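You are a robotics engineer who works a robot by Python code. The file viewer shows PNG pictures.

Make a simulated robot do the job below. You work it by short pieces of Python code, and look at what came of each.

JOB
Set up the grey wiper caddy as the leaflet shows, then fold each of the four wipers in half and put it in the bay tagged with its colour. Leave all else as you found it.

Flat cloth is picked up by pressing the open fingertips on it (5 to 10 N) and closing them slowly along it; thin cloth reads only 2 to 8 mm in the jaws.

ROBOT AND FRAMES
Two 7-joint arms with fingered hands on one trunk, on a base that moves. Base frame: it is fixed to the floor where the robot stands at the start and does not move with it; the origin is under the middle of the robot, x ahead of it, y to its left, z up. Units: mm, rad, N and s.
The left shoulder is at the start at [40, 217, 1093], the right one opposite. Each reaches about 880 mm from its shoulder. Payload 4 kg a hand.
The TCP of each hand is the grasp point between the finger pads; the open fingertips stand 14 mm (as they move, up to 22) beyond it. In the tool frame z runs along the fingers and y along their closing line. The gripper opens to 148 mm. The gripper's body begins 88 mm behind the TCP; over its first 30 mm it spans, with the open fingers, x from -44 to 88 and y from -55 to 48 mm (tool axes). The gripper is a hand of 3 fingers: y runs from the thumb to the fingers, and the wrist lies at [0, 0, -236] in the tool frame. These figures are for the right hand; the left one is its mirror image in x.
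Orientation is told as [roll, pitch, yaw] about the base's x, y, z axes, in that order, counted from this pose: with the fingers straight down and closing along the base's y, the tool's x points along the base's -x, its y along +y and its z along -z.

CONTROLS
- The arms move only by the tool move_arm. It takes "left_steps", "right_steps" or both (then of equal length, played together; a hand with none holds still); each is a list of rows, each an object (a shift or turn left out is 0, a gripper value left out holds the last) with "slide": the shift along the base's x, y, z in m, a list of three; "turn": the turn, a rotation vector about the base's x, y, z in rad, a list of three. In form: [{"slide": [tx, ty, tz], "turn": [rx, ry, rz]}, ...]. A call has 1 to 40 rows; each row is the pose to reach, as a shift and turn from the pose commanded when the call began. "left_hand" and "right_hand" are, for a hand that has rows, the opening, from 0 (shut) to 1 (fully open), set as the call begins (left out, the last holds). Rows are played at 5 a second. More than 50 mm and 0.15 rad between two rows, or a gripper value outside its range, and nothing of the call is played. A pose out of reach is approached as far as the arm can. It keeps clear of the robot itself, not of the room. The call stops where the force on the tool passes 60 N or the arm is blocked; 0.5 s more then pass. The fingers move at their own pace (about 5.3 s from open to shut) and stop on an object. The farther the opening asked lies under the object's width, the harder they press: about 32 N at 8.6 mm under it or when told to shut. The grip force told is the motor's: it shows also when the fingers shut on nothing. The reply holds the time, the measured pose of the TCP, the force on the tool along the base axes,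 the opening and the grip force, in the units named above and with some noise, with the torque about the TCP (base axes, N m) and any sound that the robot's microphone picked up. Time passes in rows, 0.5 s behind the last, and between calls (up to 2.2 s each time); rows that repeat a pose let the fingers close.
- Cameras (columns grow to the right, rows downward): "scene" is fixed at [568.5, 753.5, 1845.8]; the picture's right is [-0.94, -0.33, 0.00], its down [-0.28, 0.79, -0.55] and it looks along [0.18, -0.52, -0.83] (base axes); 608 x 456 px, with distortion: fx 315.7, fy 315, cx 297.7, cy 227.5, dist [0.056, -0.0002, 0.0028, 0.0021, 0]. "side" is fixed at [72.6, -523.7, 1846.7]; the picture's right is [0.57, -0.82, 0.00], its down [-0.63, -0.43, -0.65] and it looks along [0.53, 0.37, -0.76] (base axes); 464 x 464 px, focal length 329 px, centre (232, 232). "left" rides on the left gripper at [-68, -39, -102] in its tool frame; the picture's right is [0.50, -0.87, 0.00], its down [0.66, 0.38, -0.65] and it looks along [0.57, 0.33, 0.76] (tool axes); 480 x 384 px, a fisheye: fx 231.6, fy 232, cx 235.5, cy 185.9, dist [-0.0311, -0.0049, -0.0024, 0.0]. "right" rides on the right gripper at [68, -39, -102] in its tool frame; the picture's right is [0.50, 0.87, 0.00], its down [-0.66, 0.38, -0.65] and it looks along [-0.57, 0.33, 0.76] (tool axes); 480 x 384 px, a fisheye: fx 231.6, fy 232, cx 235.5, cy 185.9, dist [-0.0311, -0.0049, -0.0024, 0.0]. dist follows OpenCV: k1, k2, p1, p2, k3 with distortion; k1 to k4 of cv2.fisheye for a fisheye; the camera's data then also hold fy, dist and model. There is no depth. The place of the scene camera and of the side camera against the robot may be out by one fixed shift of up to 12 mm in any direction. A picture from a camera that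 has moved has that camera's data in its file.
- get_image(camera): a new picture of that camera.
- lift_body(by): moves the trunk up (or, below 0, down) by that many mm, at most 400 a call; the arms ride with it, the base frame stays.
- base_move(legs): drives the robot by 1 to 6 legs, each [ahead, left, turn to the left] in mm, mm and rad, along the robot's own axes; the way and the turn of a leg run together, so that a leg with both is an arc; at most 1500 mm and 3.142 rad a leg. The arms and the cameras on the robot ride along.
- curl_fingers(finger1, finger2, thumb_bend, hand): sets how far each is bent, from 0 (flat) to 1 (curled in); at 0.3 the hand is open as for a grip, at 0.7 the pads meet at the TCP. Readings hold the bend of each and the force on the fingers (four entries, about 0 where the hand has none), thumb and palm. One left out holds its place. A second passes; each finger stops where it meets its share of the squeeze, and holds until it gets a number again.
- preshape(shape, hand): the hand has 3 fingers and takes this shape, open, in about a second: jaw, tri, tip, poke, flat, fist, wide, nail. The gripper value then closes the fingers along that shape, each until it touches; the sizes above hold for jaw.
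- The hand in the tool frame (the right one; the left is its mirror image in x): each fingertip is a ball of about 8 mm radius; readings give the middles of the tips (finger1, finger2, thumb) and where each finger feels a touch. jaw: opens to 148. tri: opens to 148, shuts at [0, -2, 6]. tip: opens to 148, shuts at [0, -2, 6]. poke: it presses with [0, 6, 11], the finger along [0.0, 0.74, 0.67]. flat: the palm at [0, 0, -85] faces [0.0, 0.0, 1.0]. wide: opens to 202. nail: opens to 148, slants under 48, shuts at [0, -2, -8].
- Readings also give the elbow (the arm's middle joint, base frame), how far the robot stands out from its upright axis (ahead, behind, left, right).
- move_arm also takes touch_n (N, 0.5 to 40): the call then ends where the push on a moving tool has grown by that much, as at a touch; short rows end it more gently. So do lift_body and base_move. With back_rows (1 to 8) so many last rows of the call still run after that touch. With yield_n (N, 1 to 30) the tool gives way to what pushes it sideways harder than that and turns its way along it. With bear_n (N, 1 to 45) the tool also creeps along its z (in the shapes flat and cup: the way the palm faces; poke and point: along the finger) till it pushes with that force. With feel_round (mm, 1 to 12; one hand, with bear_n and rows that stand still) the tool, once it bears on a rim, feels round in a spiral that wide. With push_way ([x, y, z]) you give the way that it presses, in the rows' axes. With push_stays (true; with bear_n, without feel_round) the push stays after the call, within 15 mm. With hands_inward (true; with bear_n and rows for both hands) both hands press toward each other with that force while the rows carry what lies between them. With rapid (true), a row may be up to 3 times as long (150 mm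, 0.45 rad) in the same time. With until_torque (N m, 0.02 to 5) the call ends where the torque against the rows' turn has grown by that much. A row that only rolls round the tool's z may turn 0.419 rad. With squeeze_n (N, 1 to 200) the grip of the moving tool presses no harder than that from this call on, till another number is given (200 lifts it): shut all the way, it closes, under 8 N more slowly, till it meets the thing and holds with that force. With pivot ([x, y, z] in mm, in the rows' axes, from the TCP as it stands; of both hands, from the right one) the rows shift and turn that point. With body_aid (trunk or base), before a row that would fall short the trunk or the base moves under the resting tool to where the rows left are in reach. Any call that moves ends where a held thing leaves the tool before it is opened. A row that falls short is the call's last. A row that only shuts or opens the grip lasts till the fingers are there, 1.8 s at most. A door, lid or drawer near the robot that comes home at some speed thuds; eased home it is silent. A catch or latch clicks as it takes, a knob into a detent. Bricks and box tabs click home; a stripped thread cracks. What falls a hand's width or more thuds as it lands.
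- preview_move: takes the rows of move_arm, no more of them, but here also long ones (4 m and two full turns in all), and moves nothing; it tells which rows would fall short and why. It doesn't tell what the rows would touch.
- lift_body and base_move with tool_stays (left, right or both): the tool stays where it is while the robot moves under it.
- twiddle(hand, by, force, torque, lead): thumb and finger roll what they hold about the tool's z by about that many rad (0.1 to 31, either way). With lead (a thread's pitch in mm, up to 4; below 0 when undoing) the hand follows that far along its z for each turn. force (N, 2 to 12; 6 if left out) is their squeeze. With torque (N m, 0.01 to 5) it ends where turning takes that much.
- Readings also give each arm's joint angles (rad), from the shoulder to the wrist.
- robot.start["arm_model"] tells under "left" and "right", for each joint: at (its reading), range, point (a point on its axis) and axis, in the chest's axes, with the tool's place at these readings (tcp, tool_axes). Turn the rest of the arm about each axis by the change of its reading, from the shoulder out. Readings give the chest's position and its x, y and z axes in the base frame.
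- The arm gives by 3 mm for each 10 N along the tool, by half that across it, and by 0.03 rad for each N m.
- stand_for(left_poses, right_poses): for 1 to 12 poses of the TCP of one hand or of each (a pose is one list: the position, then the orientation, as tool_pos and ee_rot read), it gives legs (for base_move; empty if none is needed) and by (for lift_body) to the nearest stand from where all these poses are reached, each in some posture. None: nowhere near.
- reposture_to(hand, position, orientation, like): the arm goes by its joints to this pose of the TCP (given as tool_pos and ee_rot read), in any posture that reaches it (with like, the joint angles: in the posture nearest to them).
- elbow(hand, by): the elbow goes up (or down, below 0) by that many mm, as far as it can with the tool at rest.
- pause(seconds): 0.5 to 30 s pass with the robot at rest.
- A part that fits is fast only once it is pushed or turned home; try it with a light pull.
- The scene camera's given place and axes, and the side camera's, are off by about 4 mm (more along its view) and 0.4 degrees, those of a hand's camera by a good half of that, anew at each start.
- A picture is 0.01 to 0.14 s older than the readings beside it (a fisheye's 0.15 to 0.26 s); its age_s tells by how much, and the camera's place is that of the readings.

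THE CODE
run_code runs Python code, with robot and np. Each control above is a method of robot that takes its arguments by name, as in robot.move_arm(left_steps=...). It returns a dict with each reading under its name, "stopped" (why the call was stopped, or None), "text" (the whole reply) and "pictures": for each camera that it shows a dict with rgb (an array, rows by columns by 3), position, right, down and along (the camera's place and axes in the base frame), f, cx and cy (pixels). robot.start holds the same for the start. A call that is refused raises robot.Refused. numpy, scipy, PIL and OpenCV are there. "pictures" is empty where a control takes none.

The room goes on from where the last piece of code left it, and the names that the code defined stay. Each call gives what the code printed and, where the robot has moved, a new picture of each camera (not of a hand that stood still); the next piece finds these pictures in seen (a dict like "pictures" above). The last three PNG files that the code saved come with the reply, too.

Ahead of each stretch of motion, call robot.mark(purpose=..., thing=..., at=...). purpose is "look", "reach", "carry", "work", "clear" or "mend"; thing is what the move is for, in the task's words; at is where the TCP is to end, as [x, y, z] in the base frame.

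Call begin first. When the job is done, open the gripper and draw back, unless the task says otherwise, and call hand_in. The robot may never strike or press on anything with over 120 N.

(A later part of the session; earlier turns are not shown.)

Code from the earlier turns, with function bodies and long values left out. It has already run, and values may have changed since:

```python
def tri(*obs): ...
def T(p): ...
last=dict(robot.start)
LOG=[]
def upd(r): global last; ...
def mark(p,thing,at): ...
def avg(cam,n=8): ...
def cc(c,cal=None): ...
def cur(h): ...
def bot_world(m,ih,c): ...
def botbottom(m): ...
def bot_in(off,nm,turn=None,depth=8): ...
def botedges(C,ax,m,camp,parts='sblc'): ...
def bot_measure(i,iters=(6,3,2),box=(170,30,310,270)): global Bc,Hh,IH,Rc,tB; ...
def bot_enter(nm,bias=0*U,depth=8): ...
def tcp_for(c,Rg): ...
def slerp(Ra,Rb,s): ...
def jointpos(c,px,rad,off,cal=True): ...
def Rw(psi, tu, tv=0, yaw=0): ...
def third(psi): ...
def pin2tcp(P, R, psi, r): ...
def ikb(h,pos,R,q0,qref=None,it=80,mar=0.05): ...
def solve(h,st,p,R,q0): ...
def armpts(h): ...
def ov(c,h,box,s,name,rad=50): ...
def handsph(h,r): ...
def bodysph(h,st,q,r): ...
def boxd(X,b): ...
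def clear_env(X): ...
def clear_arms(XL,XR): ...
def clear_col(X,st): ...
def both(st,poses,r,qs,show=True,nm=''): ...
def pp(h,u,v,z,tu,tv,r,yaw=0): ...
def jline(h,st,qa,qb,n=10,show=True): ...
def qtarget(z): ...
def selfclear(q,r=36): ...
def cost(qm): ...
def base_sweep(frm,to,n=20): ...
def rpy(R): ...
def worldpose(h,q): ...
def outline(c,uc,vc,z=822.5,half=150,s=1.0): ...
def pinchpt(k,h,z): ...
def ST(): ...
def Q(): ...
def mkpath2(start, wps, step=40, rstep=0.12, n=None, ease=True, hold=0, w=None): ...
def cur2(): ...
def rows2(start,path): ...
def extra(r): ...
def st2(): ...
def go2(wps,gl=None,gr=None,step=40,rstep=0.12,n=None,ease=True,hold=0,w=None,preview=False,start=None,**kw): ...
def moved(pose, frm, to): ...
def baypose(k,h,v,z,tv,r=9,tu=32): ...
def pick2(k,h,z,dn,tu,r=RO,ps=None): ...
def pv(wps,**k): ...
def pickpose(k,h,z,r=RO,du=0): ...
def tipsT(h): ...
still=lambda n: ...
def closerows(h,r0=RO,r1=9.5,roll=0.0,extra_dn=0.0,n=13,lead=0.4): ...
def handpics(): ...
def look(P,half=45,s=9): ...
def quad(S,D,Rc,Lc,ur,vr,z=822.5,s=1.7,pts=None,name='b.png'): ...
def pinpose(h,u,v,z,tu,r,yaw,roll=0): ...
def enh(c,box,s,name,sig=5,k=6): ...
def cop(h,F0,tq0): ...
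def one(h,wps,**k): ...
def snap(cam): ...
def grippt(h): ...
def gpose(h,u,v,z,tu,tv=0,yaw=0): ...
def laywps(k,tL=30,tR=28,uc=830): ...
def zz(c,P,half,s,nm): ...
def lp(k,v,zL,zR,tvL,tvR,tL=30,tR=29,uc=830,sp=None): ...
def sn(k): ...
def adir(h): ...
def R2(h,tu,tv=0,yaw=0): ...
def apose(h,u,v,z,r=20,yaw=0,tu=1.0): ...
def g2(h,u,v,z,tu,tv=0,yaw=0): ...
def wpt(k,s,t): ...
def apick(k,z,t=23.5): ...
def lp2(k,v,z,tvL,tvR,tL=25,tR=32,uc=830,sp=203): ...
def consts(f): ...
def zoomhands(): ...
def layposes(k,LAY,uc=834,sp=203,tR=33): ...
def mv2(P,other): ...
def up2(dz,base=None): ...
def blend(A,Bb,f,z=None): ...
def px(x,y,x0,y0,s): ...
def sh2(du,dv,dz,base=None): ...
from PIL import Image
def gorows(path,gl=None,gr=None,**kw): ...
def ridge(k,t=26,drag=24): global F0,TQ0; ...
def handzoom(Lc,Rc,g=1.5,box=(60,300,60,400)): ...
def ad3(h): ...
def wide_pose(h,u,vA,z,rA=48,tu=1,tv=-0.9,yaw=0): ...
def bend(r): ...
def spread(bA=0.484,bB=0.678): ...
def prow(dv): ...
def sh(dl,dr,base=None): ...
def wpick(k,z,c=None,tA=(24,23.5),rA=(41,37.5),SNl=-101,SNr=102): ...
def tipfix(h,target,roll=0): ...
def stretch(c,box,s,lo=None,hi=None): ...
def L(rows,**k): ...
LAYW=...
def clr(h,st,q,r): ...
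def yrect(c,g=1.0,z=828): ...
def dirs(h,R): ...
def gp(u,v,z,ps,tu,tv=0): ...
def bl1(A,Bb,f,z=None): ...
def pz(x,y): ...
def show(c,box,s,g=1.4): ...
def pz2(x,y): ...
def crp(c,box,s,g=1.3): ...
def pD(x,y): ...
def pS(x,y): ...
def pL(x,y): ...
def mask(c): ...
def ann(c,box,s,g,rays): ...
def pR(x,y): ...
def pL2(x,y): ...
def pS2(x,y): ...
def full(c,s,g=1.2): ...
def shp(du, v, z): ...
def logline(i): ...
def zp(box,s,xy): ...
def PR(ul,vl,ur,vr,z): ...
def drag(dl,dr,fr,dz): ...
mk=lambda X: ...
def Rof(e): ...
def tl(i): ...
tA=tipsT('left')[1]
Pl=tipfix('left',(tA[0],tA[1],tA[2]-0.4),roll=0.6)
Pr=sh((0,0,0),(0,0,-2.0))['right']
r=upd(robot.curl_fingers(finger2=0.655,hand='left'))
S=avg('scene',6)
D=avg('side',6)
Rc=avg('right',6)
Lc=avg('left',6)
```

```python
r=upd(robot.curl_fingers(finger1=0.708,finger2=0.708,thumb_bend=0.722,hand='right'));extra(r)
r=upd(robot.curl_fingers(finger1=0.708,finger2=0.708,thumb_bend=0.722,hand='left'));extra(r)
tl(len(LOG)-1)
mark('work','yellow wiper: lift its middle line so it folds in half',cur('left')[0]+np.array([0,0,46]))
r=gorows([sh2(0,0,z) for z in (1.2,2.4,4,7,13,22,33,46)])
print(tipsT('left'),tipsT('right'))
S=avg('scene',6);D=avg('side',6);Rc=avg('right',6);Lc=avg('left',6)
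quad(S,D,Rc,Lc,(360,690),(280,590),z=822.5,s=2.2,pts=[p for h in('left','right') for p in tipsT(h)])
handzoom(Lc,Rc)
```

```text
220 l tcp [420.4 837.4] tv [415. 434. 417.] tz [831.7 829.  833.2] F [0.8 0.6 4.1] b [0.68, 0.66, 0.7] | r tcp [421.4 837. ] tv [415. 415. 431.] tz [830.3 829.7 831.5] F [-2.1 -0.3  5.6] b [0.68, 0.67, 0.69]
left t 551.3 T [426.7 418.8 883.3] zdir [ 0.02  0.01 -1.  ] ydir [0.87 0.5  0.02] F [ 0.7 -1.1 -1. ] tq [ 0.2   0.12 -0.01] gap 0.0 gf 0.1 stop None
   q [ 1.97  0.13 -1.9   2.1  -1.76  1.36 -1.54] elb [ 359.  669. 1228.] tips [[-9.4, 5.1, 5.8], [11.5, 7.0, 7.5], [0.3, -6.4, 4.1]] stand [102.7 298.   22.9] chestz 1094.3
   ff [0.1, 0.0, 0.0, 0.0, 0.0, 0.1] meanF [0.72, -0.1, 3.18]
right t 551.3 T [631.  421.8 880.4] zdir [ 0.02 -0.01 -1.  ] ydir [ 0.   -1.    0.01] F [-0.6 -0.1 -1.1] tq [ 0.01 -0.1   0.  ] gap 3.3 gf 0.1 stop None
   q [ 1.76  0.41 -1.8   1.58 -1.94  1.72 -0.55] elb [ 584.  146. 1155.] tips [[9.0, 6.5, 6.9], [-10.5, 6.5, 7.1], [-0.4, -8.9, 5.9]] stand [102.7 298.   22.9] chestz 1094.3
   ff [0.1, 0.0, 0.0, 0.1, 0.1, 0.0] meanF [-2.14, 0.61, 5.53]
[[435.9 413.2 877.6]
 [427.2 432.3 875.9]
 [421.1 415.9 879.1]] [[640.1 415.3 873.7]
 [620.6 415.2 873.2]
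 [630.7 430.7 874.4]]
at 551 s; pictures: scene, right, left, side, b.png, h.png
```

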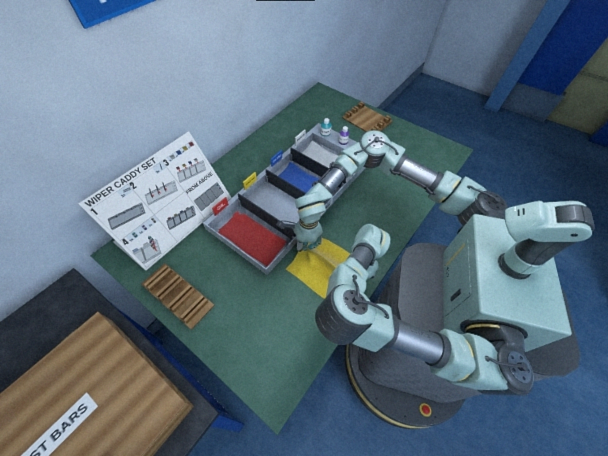

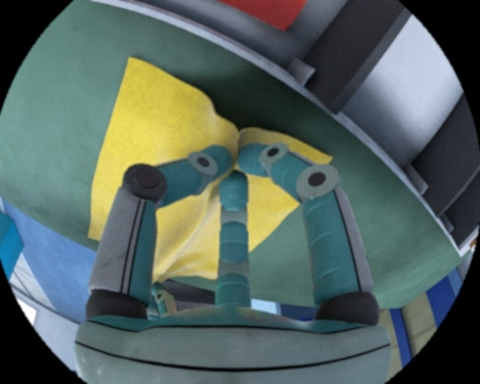

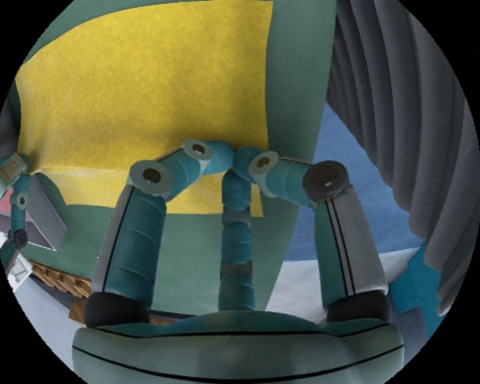

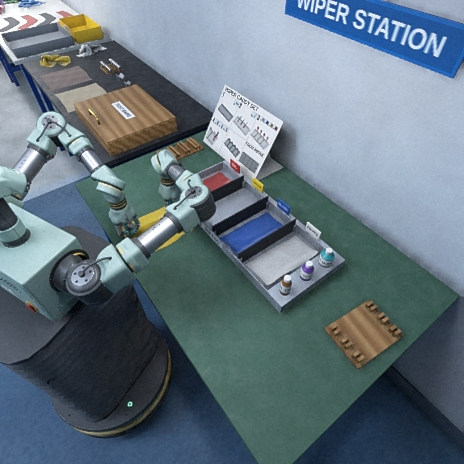

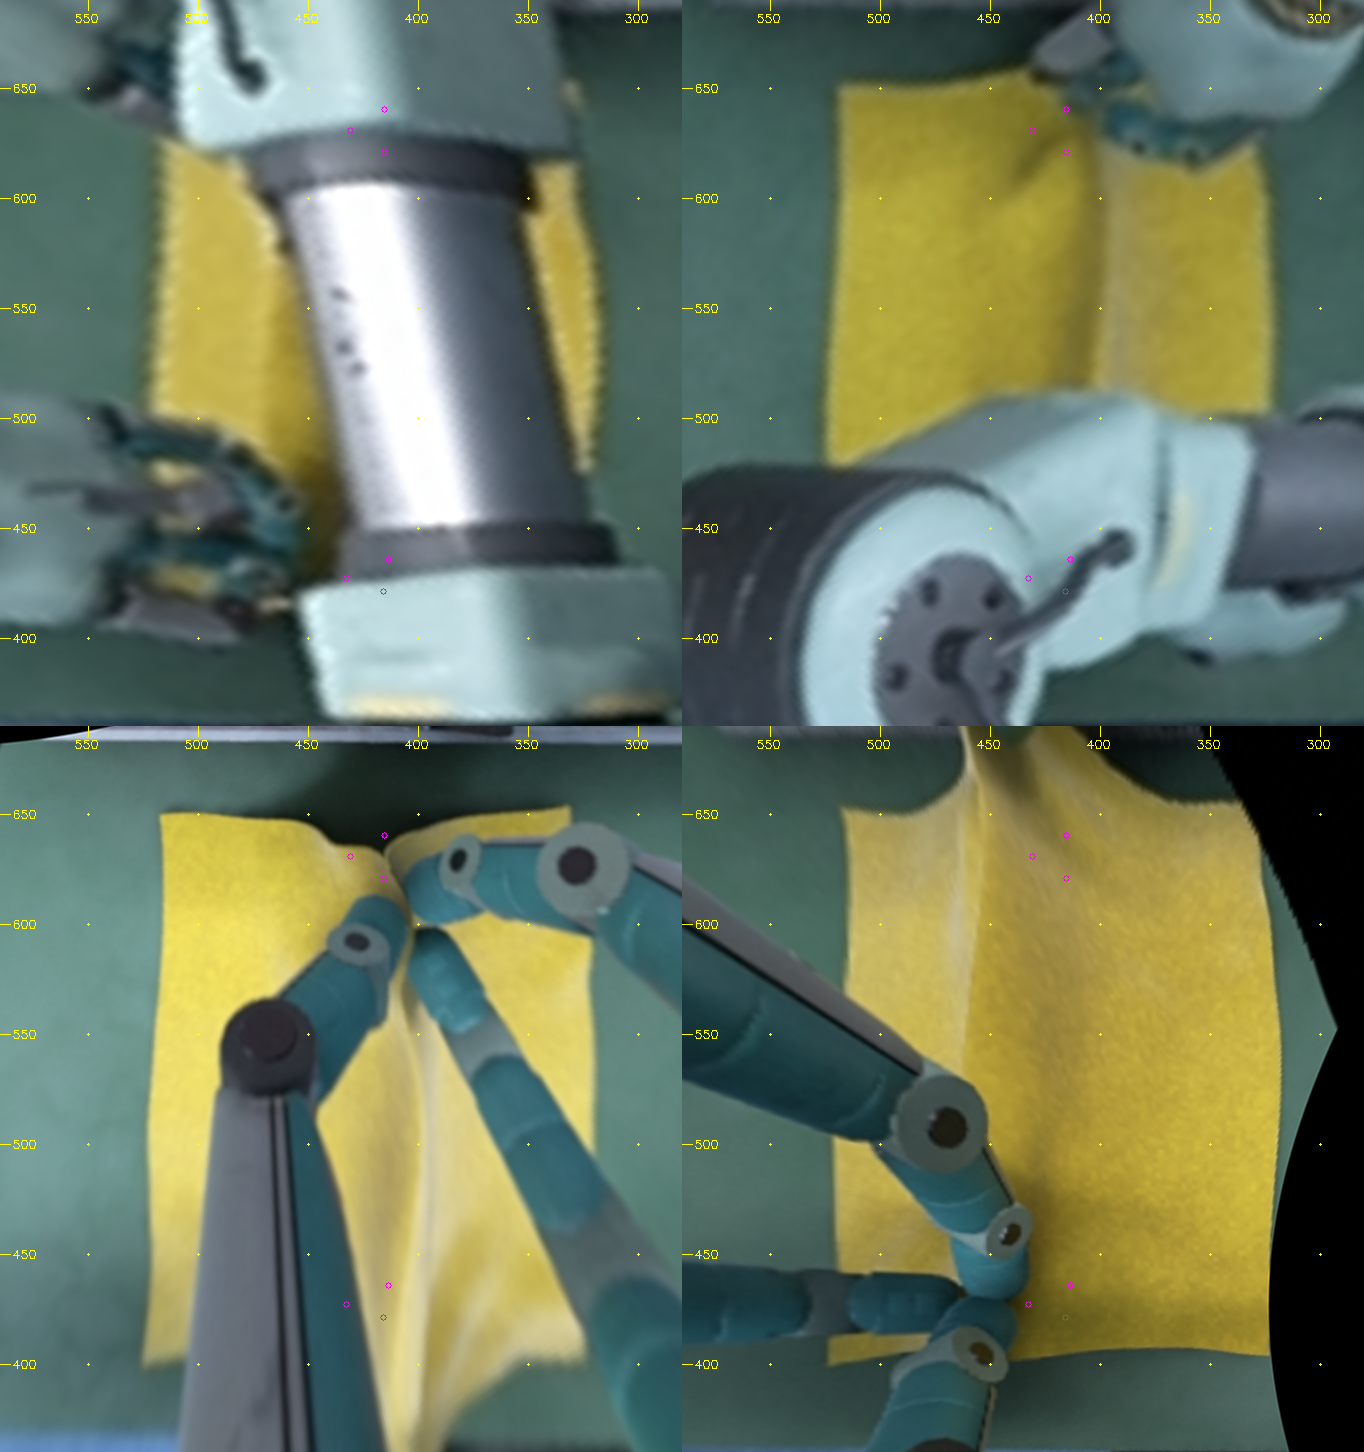

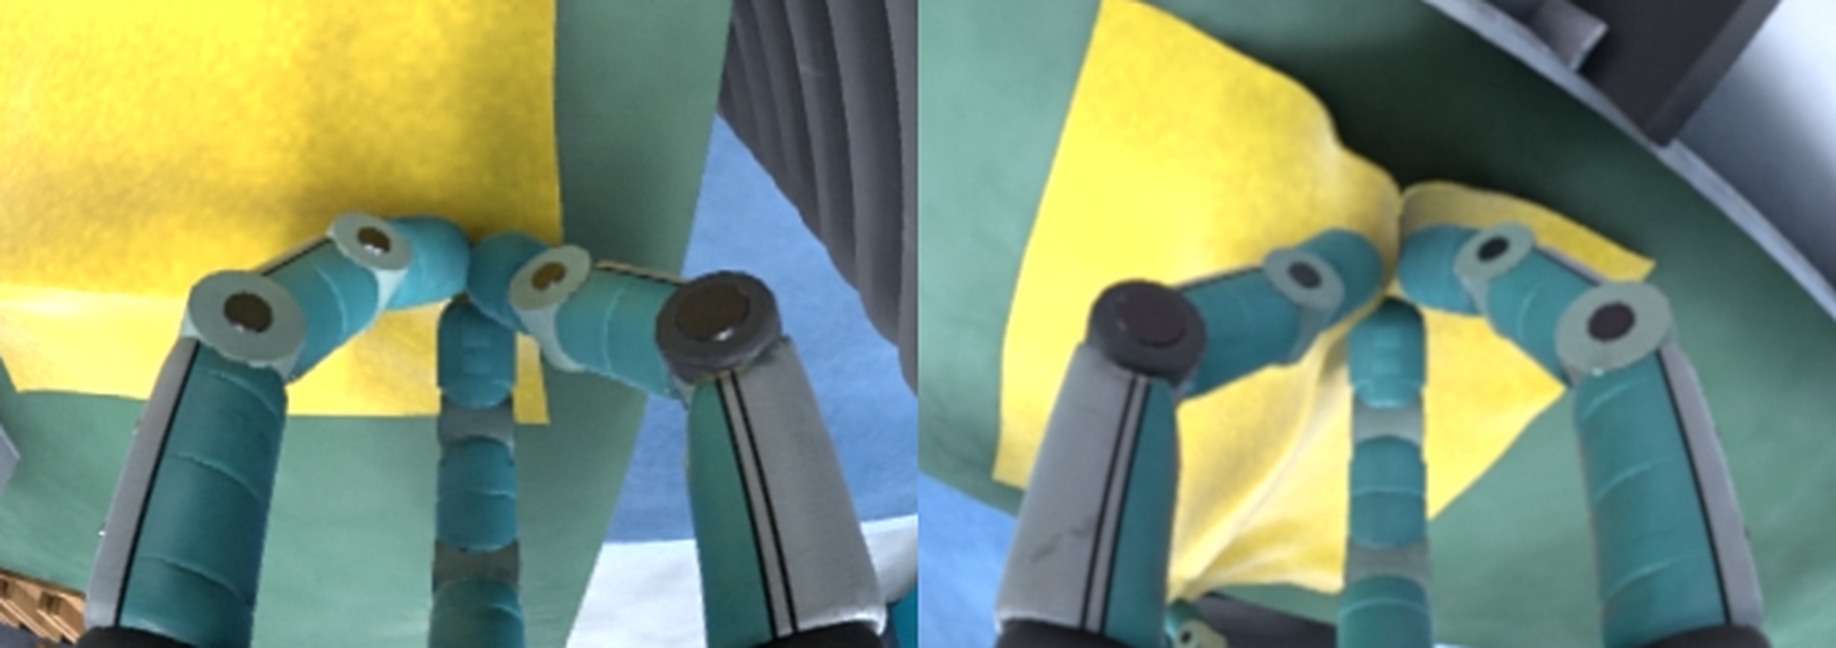

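```python
print(LAYW, grippt('left'),grippt('right'))
s0=cur2()
P_=layposes('yellow',LAYW,uc=833,sp=203)
PL0=P_[0]
W1=[up2(65),blend(s0,PL0,.12,1005),blend(s0,PL0,.42,1040),blend(s0,PL0,.75,1043),PL0]
print(pv(W1)); print(pv(W1+P_[1:]))
qs={h:np.array(last[h+'_joint angles']) for h in('left','right')}
for P in W1+P_[1:]:
    qs=both(ST(),P,10,qs,nm=str(T(P['left'][0]).round()))
```

```text
[(112, 1034, 0, 26, 27), (113, 1010, 0, 25, 27), (102, 990, -2, 21, 26), (80, 974, -5, 16, 25), (40, 950, -10, 10, 24), (0, 910, -14, 5, 23), (-24, 882, -15, 2, 22.5), (-42, 863, -16, 0, 22.5)] (array([5.9, 0.3, 5.8]), array([424.17, 424.07, 877.48])) (array([-5.45, -1.2 ,  6.5 ]), array([625.61, 422.96, 873.78]))
(12, ['every row is in reach'])
(17, ['every row is in reach'])
   [427. 419. 948.] left e 0 sw 394 [ 2.08  0.17 -1.82  2.04 -1.61  1.45 -1.7 ] elb [ 334.  669. 1267.] ('div2', np.float64(231.8)) col 68.7
   [427. 419. 948.] right e 0 sw 520 [ 1.87  0.37 -1.79  1.48 -1.87  1.81 -0.67] elb [ 570.  150. 1194.] ('div2', np.float64(59.7)) col 256.9
     arms (np.float64(104.4), 26, 26)
   [ 463.  421. 1005.] left e 0 sw 431 [ 2.17  0.17 -1.79  1.89 -1.55  1.53 -1.87] elb [ 318.  661. 1296.] ('div2', np.float64(228.1)) col 120.1
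   [ 463.  421. 1005.] right e 0 sw 542 [ 1.96  0.36 -1.78  1.35 -1.86  1.85 -0.78] elb [ 561.  147. 1224.] ('div2', np.float64(99.7)) col 295.3
     arms (np.float64(100.7), 33, 40)
   [ 554.  425. 1040.] left e 0 sw 495 [ 2.18  0.1  -1.82  1.6  -1.59  1.54 -2.06] elb [ 327.  638. 1299.] ('div2', np.float64(182.6)) col 205.1
   [ 554.  425. 1040.] right e 0 sw 577 [ 1.95  0.37 -1.75  1.13 -1.91  1.71 -0.88] elb [ 561.  146. 1223.] ('div2', np.float64(131.0)) col 332.8
     arms (np.float64(95.3), 33, 40)
   [ 653.  430. 1043.] left e 0 sw 553 [ 2.1  -0.01 -1.86  1.29 -1.66  1.46 -2.2 ] elb [ 356.  608. 1274.] ('div2', np.float64(140.2)) col 286.7
   [ 653.  430. 1043.] right e 0 sw 610 [ 1.85  0.34 -1.67  0.87 -1.95  1.46 -0.94] elb [ 570.  159. 1193.] ('div2', np.float64(133.0)) col 328.7
     arms (np.float64(80.8), 34, 39)
   [ 729.  433. 1039.] left e 0 sw 597 [ 2.01 -0.12 -1.88  0.98 -1.69  1.38 -2.32] elb [ 381.  575. 1241.] ('div2', np.float64(130.5)) col 311.1
   [ 729.  433. 1039.] right e 0 sw 639 [ 1.75  0.23 -1.56  0.48 -1.91  1.22 -1.11] elb [ 568.  202. 1163.] ('div2', np.float64(125.1)) col 315.1
     arms (np.float64(46.9), 34, 39)
   [ 729.  434. 1015.] left e 0 sw 591 [ 1.98 -0.11 -1.89  1.03 -1.72  1.33 -2.27] elb [ 384.  581. 1230.] ('div2', np.float64(107.0)) col 301.6
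   [ 729.  434. 1015.] right e 0 sw 637 [ 1.72  0.25 -1.57  0.53 -1.93  1.19 -1.06] elb [ 571.  198. 1151.] ('div2', np.float64(101.6)) col 308.5
     arms (np.float64(49.9), 34, 39)
   [729. 424. 996.] left e 0 sw 592 [ 1.94 -0.11 -1.88  1.02 -1.72  1.31 -2.24] elb [ 389.  580. 1217.] ('div2', np.float64(86.0)) col 292.3
   [729. 424. 996.] right e 0 sw 636 [ 1.71  0.25 -1.61  0.55 -1.96  1.2  -1.06] elb [ 573.  196. 1145.] ('div2', np.float64(81.6)) col 305.1
     arms (np.float64(48.7), 34, 39)
   [729. 402. 980.] left e 0 sw 594 [ 1.9  -0.14 -1.86  1.   -1.7   1.29 -2.22] elb [ 395.  573. 1204.] ('div2', np.float64(70.3)) col 282.8
   [729. 402. 980.] right e 0 sw 632 [ 1.71  0.28 -1.67  0.6  -2.    1.24 -1.06] elb [ 575.  185. 1143.] ('div2', np.float64(66.8)) col 305.1
     arms (np.float64(47.2), 34, 39)
   [729. 362. 956.] left e 0 sw 598 [ 1.83 -0.18 -1.82  0.97 -1.69  1.24 -2.17] elb [ 403.  558. 1182.] ('div2', np.float64(55.7)) col 265.9
   [729. 362. 956.] right e 0 sw 624 [ 1.7   0.36 -1.73  0.72 -2.06  1.26 -1.04] elb [ 580.  157. 1139.] ('tagyellow', np.float64(54.9)) col 306.8
     arms (np.float64(46.6), 34, 39)
   [729. 323. 916.] left e 0 sw 603 [ 1.74 -0.24 -1.81  0.93 -1.7   1.17 -2.12] elb [ 412.  539. 1150.] ('div2', np.float64(42.3)) col 240.7
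   [729. 323. 916.] right e 0 sw 614 [ 1.67  0.43 -1.79  0.83 -2.12  1.24 -1.  ] elb [ 584.  130. 1124.] ('tagyellow', np.float64(34.6)) col 303.4
     arms (np.float64(47.9), 34, 39)
   [729. 299. 888.] left e 0 sw 609 [ 1.69 -0.3  -1.82  0.87 -1.71  1.14 -2.1 ] elb [ 415.  520. 1129.] ('front', np.float64(18.9)) col 222.5
   [729. 299. 888.] right e 0 sw 610 [ 1.64  0.47 -1.82  0.87 -2.15  1.22 -0.98] elb [ 585.  117. 1113.] ('div1', np.float64(19.6)) col 300.1
     arms (np.float64(49.7), 34, 39)
   [729. 281. 869.] left e 0 sw 613 [ 1.64 -0.34 -1.82  0.84 -1.72  1.11 -2.08] elb [ 416.  506. 1114.] ('front', np.float64(4.5)) col 209.0
   [729. 281. 869.] right e 0 sw 608 [ 1.62  0.49 -1.84  0.89 -2.17  1.21 -0.96] elb [ 585.  108. 1104.] ('div1', np.float64(1.9)) col 298.4
     arms (np.float64(51.4), 34, 39)
at 551 s; pictures: scene, side
```

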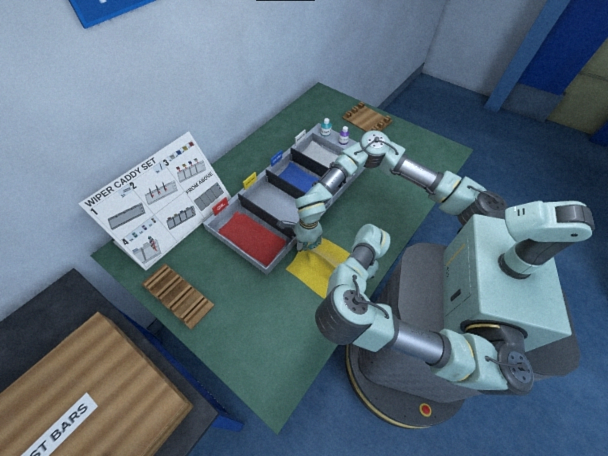

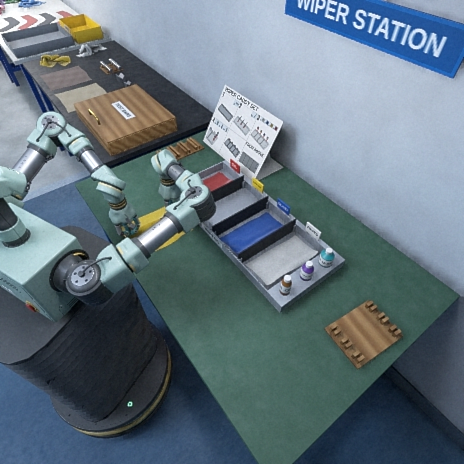

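```python
mark('carry','yellow wiper: to the yellow bay',PL0['left'][0])
r=go2(W1,step=20,rstep=0.06)
print(grippt('left'),grippt('right'))
S=avg('scene',6);D=avg('side',6);Rc=avg('right',6);Lc=avg('left',6)
handzoom(Lc,Rc,box=(0,330,20,440))
Image.fromarray(np.hstack([crp(S,(110,270,190,350),5,1.3),crp(D,(100,260,120,280),5,1.1)])).save('a.png')
```

```text
left t 557.0 T [ 729.7  432.8 1038.9] zdir [ 0.46  0.   -0.89] ydir [0.77 0.5  0.4 ] F [-0.6  0.9 -0.7] tq [-0.11 -0.1  -0.12] gap 0.0 gf 0.0 stop None
   q [ 2.02 -0.11 -1.86  1.04 -1.72  1.38 -2.27] elb [ 380.  584. 1246.] tips [[-9.4, 5.1, 5.8], [11.5, 7.0, 7.5], [0.3, -6.4, 4.1]] stand [102.7 298.   22.9] chestz 1094.3
   ff [0.0, 0.0, 0.0, 0.1, 0.0, 0.0] meanF [0.72, -0.1, 3.18]
right t 557.0 T [ 930.9  431.1 1037.6] zdir [ 0.55  0.36 -0.75] ydir [ 0.   -0.9  -0.43] F [ 0.3 -0.1 -0.5] tq [ 0.07 -0.01  0.12] gap 3.3 gf 0.0 stop None
   q [ 1.78  0.33 -1.61  0.7  -1.95  1.21 -0.96] elb [ 578.  172. 1168.] tips [[10.3, 7.6, 8.1], [-10.5, 6.5, 7.1], [-0.4, -8.9, 5.9]] stand [102.7 298.   22.9] chestz 1094.3
   ff [0.0, 0.0, 0.1, 0.0, 0.1, 0.0] meanF [-2.14, 0.61, 5.53]
(array([5.9, 0.3, 5.8]), array([ 729.95,  438.1 , 1032.56])) (array([-5.45, -1.2 ,  6.5 ]), array([ 929.95,  435.81, 1030.52]))
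at 557 s; pictures: scene, right, left, side, a.png
```

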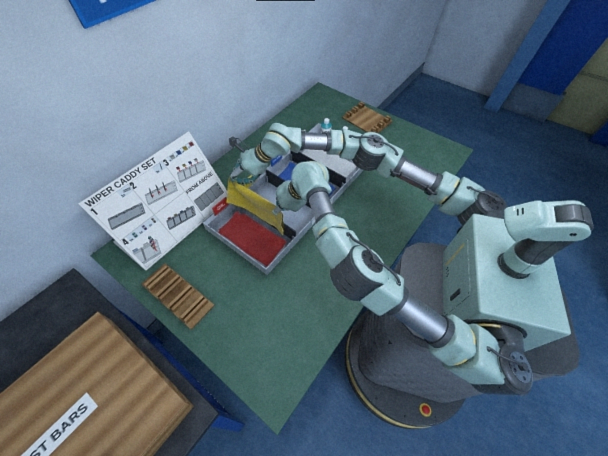

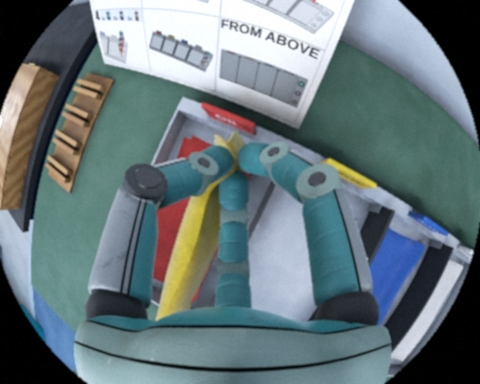

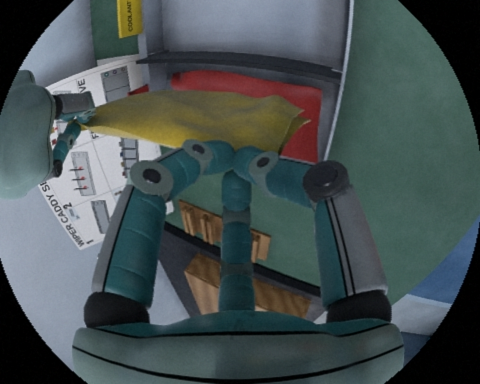

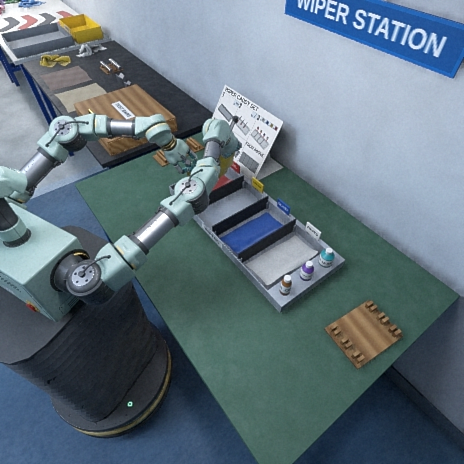

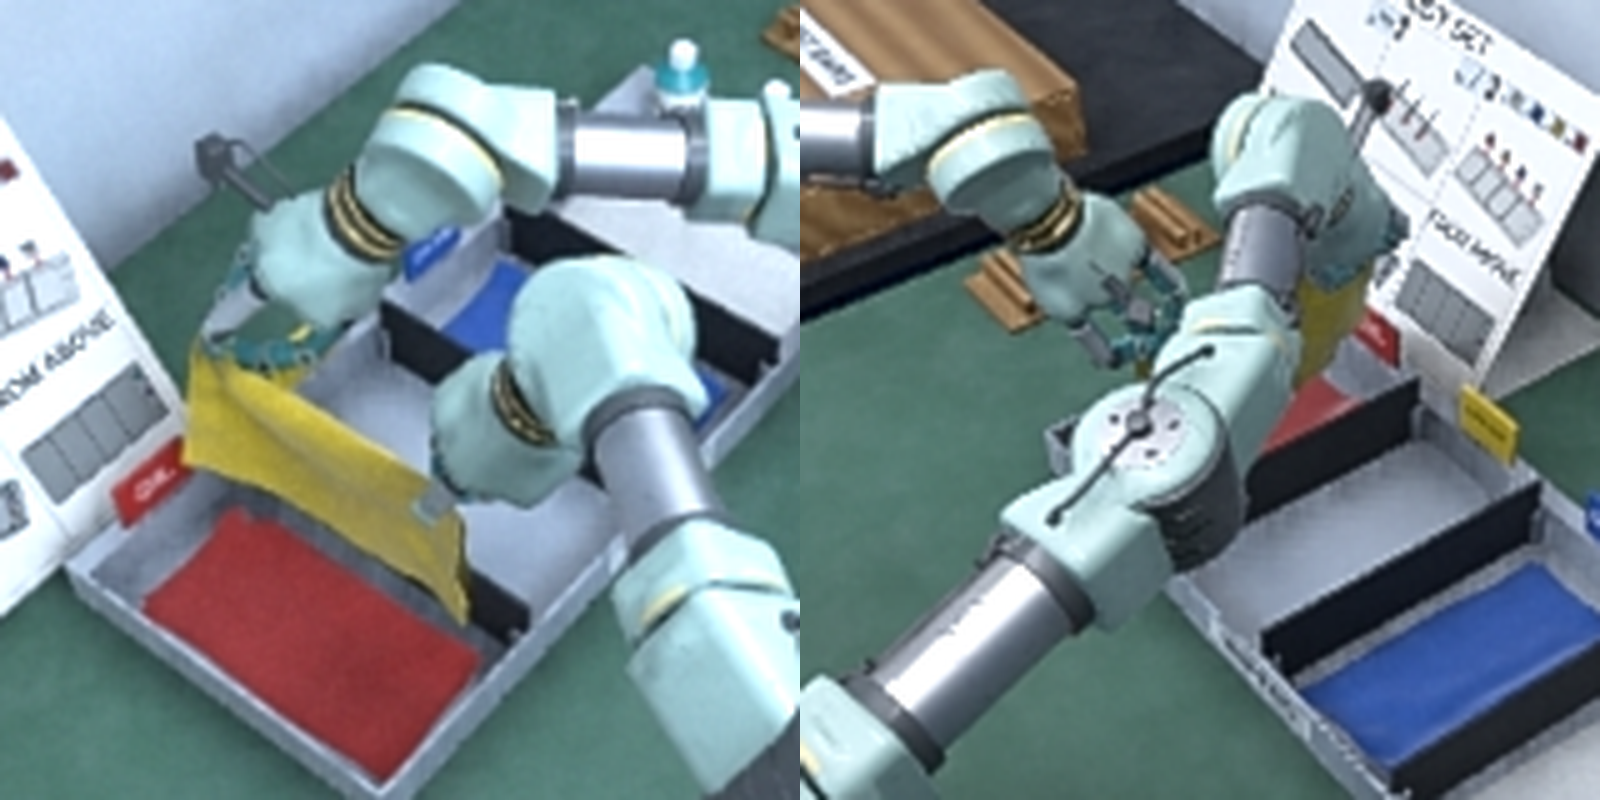

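```python
X,res=tri((cc(S),(283.0,234.0)),(cc(Lc),(310.5,121)));print('near',T(X).round(1),res)
X,res=tri((cc(S),(226.6,202.5)),(cc(Rc),(236,132)));print('far',T(X).round(1),res)
Image.fromarray(np.hstack([crp(Lc,(60,190,60,340),4,1.6),crp(Rc,(110,240,150,270),4,1.2)])).save('a.png')
```

```text
near [712.6 449.2 907.4] [array([0.3, 0.1]), array([-1.2,  0.2])]
far [975.  467.5 900.2] [array([-0.3, -0. ]), array([0.3, 1. ])]
at 557 s; pictures: a.png
```

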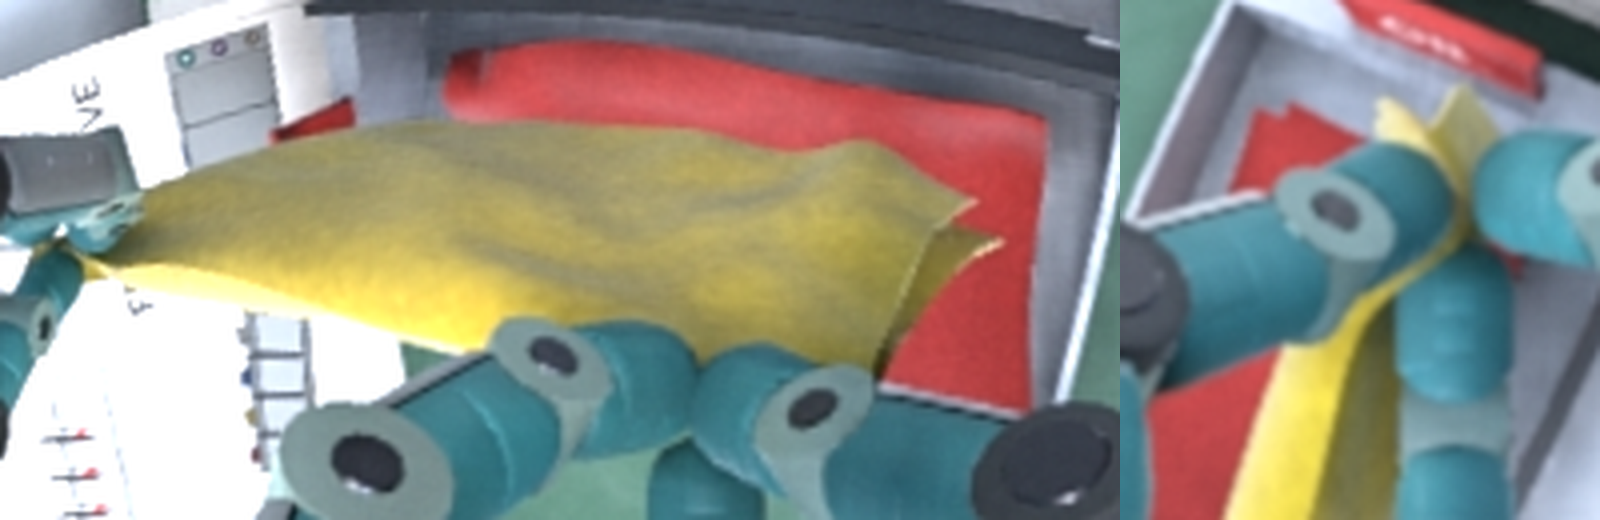

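```python
s0=cur2(); print(pv(P_[1:]))
mark('carry','yellow wiper: lay it folded in the yellow bay',P_[-1]['left'][0])
r=go2(P_[1:],step=15,rstep=0.06)
print(grippt('left'),grippt('right'))
S=avg('scene',6);D=avg('side',6);Rc=avg('right',6);Lc=avg('left',6)
quad(S,D,Rc,Lc,(670,1000),(220,430),z=828,s=2.2)
Image.fromarray(np.hstack([np.array(full(Lc,1.7,1.4)),np.array(full(Rc,1.7,1.1))])).save('h.png')
```

```text
(8, ['every row is in reach'])
left t 562.2 T [728.7 281.3 869.2] zdir [ 0.38 -0.25 -0.89] ydir [0.8  0.57 0.18] F [ 0.1  0.8 -0.6] tq [-0.11  0.05 -0.08] gap 0.0 gf 0.1 stop None
   q [ 1.66 -0.33 -1.82  0.9  -1.74  1.1  -2.02] elb [ 418.  516. 1119.] tips [[-9.4, 5.1, 5.8], [11.5, 7.0, 7.5], [0.2, -5.7, 5.4]] stand [102.7 298.   22.9] chestz 1094.3
   ff [0.1, 0.0, 0.0, 0.1, 0.0, 0.0] meanF [0.72, -0.1, 3.18]
right t 562.2 T [930.7 280.6 868.4] zdir [ 0.54  0.01 -0.84] ydir [-0.   -1.   -0.01] F [-0.2 -0.2 -2. ] tq [ 0.05 -0.19  0.07] gap 3.3 gf 0.0 stop None
   q [ 1.66  0.55 -1.87  1.   -2.19  1.21 -0.89] elb [ 589.   96. 1114.] tips [[10.3, 7.6, 8.1], [-10.5, 6.5, 7.1], [-0.4, -8.9, 5.9]] stand [102.7 298.   22.9] chestz 1094.3
   ff [0.1, 0.0, 0.0, 0.0, 0.0, 0.1] meanF [-2.14, 0.61, 5.53]
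(array([5.85, 0.65, 6.45]), array([728.94, 284.59, 861.11])) (array([-5.45, -1.2 ,  6.5 ]), array([929.63, 281.9 , 860.02]))
at 562 s; pictures: scene, right, left, side, b.png, h.png
```

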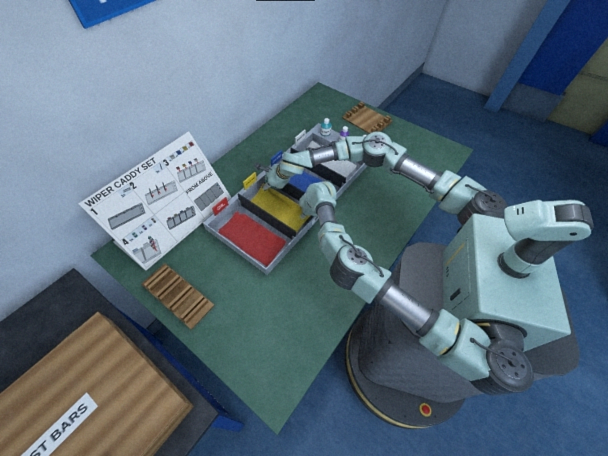

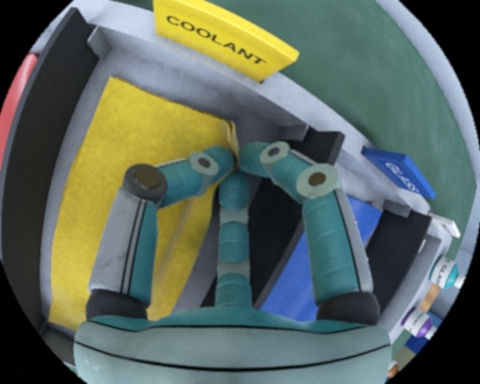

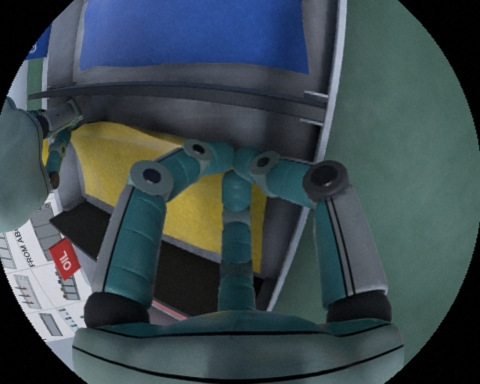

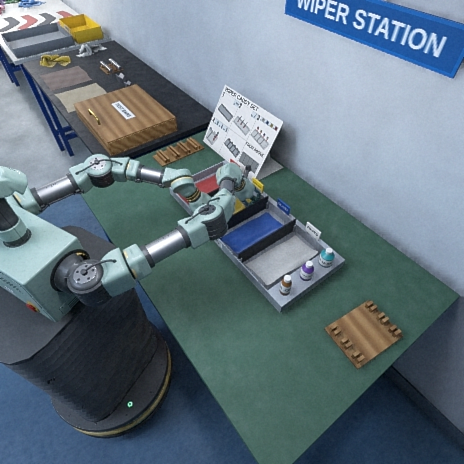

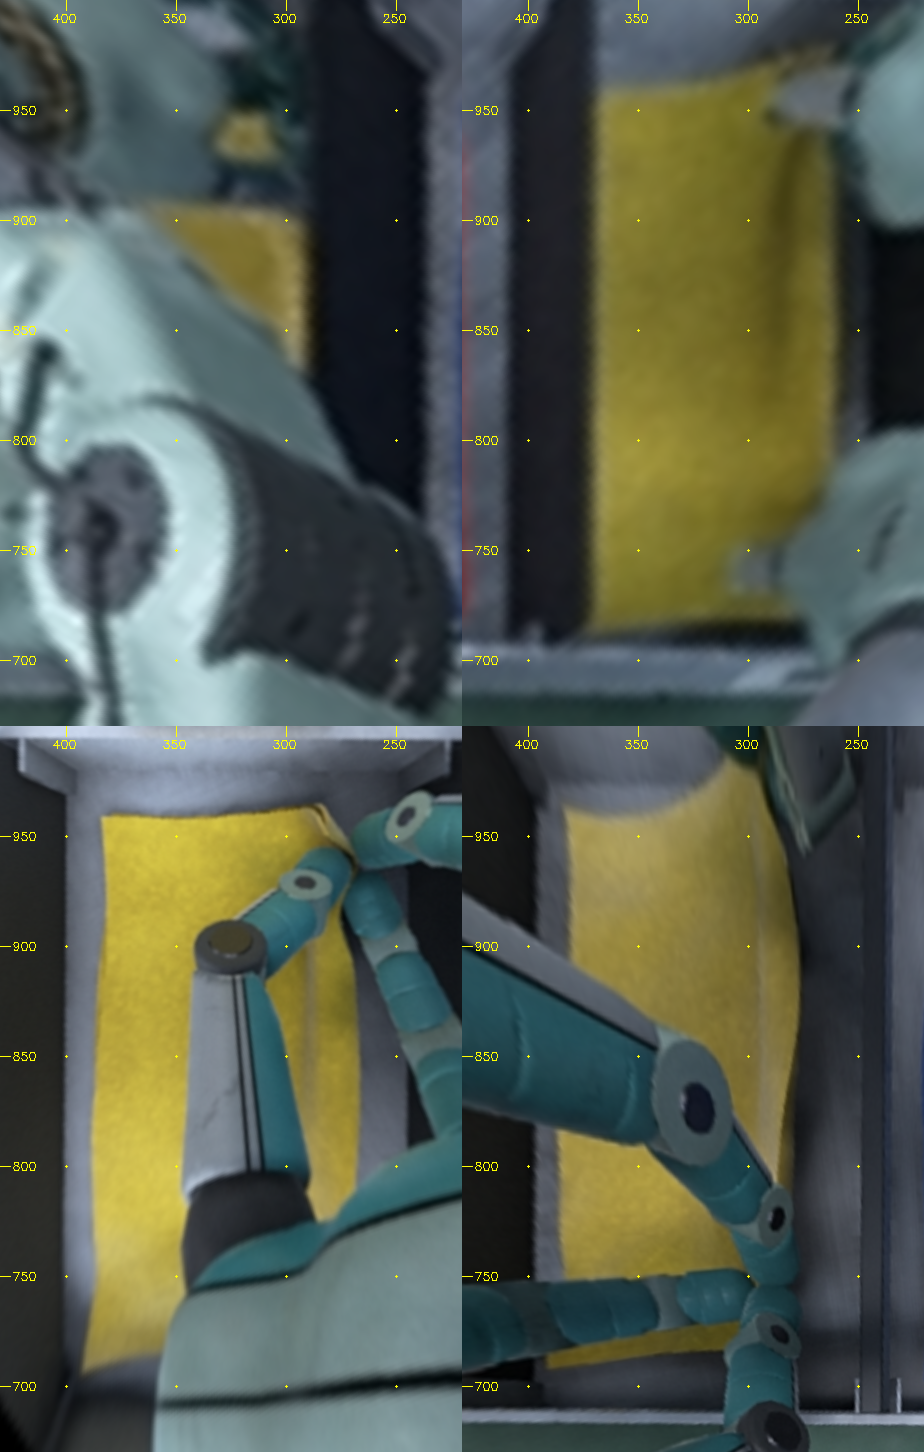

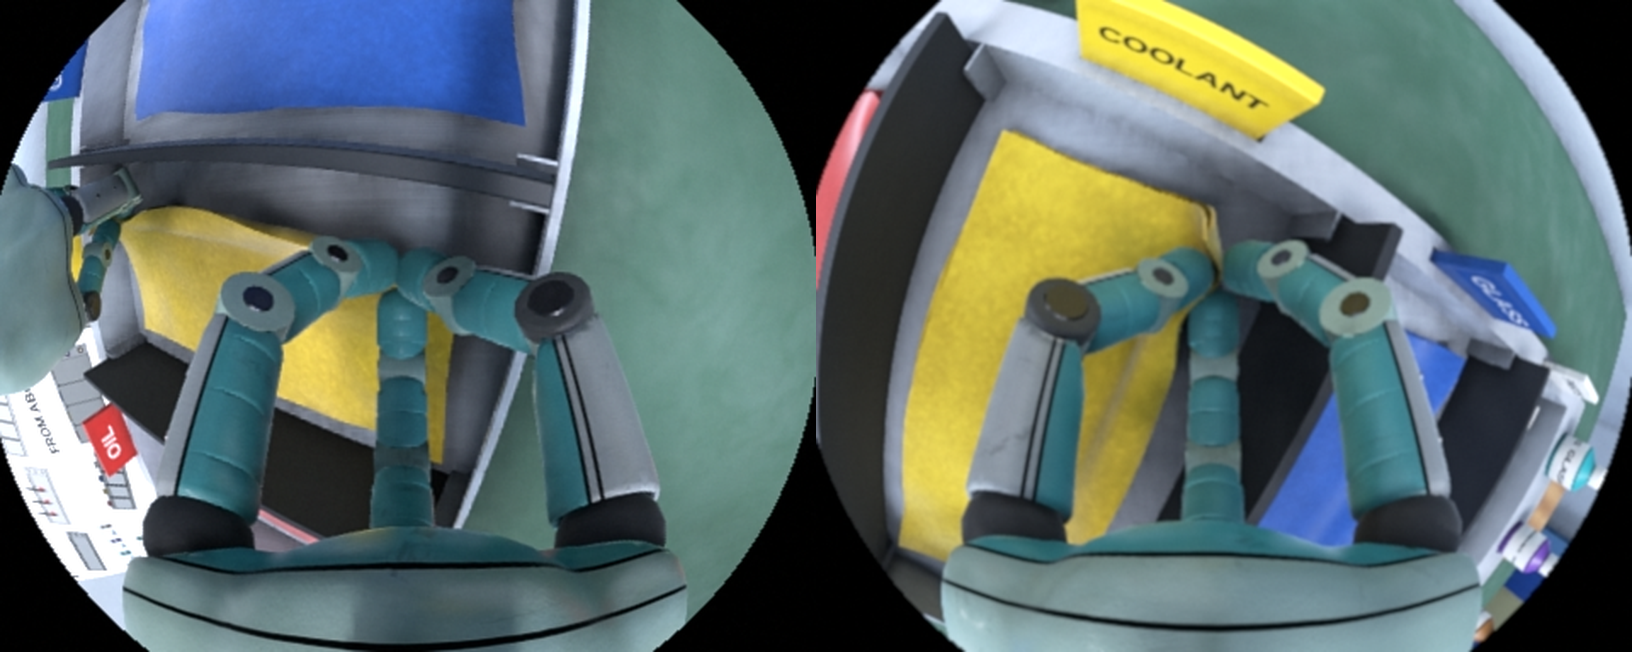

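```python
Rc=avg('right',14);Lc=avg('left',14)
Image.fromarray(crp(Rc,(60,190,90,260),8,1.25)).save('a.png')
Image.fromarray(crp(Lc,(105,290,55,290),5.5,1.9)).save('b.png')
```

```text
at 562 s; pictures: a.png, b.png
```

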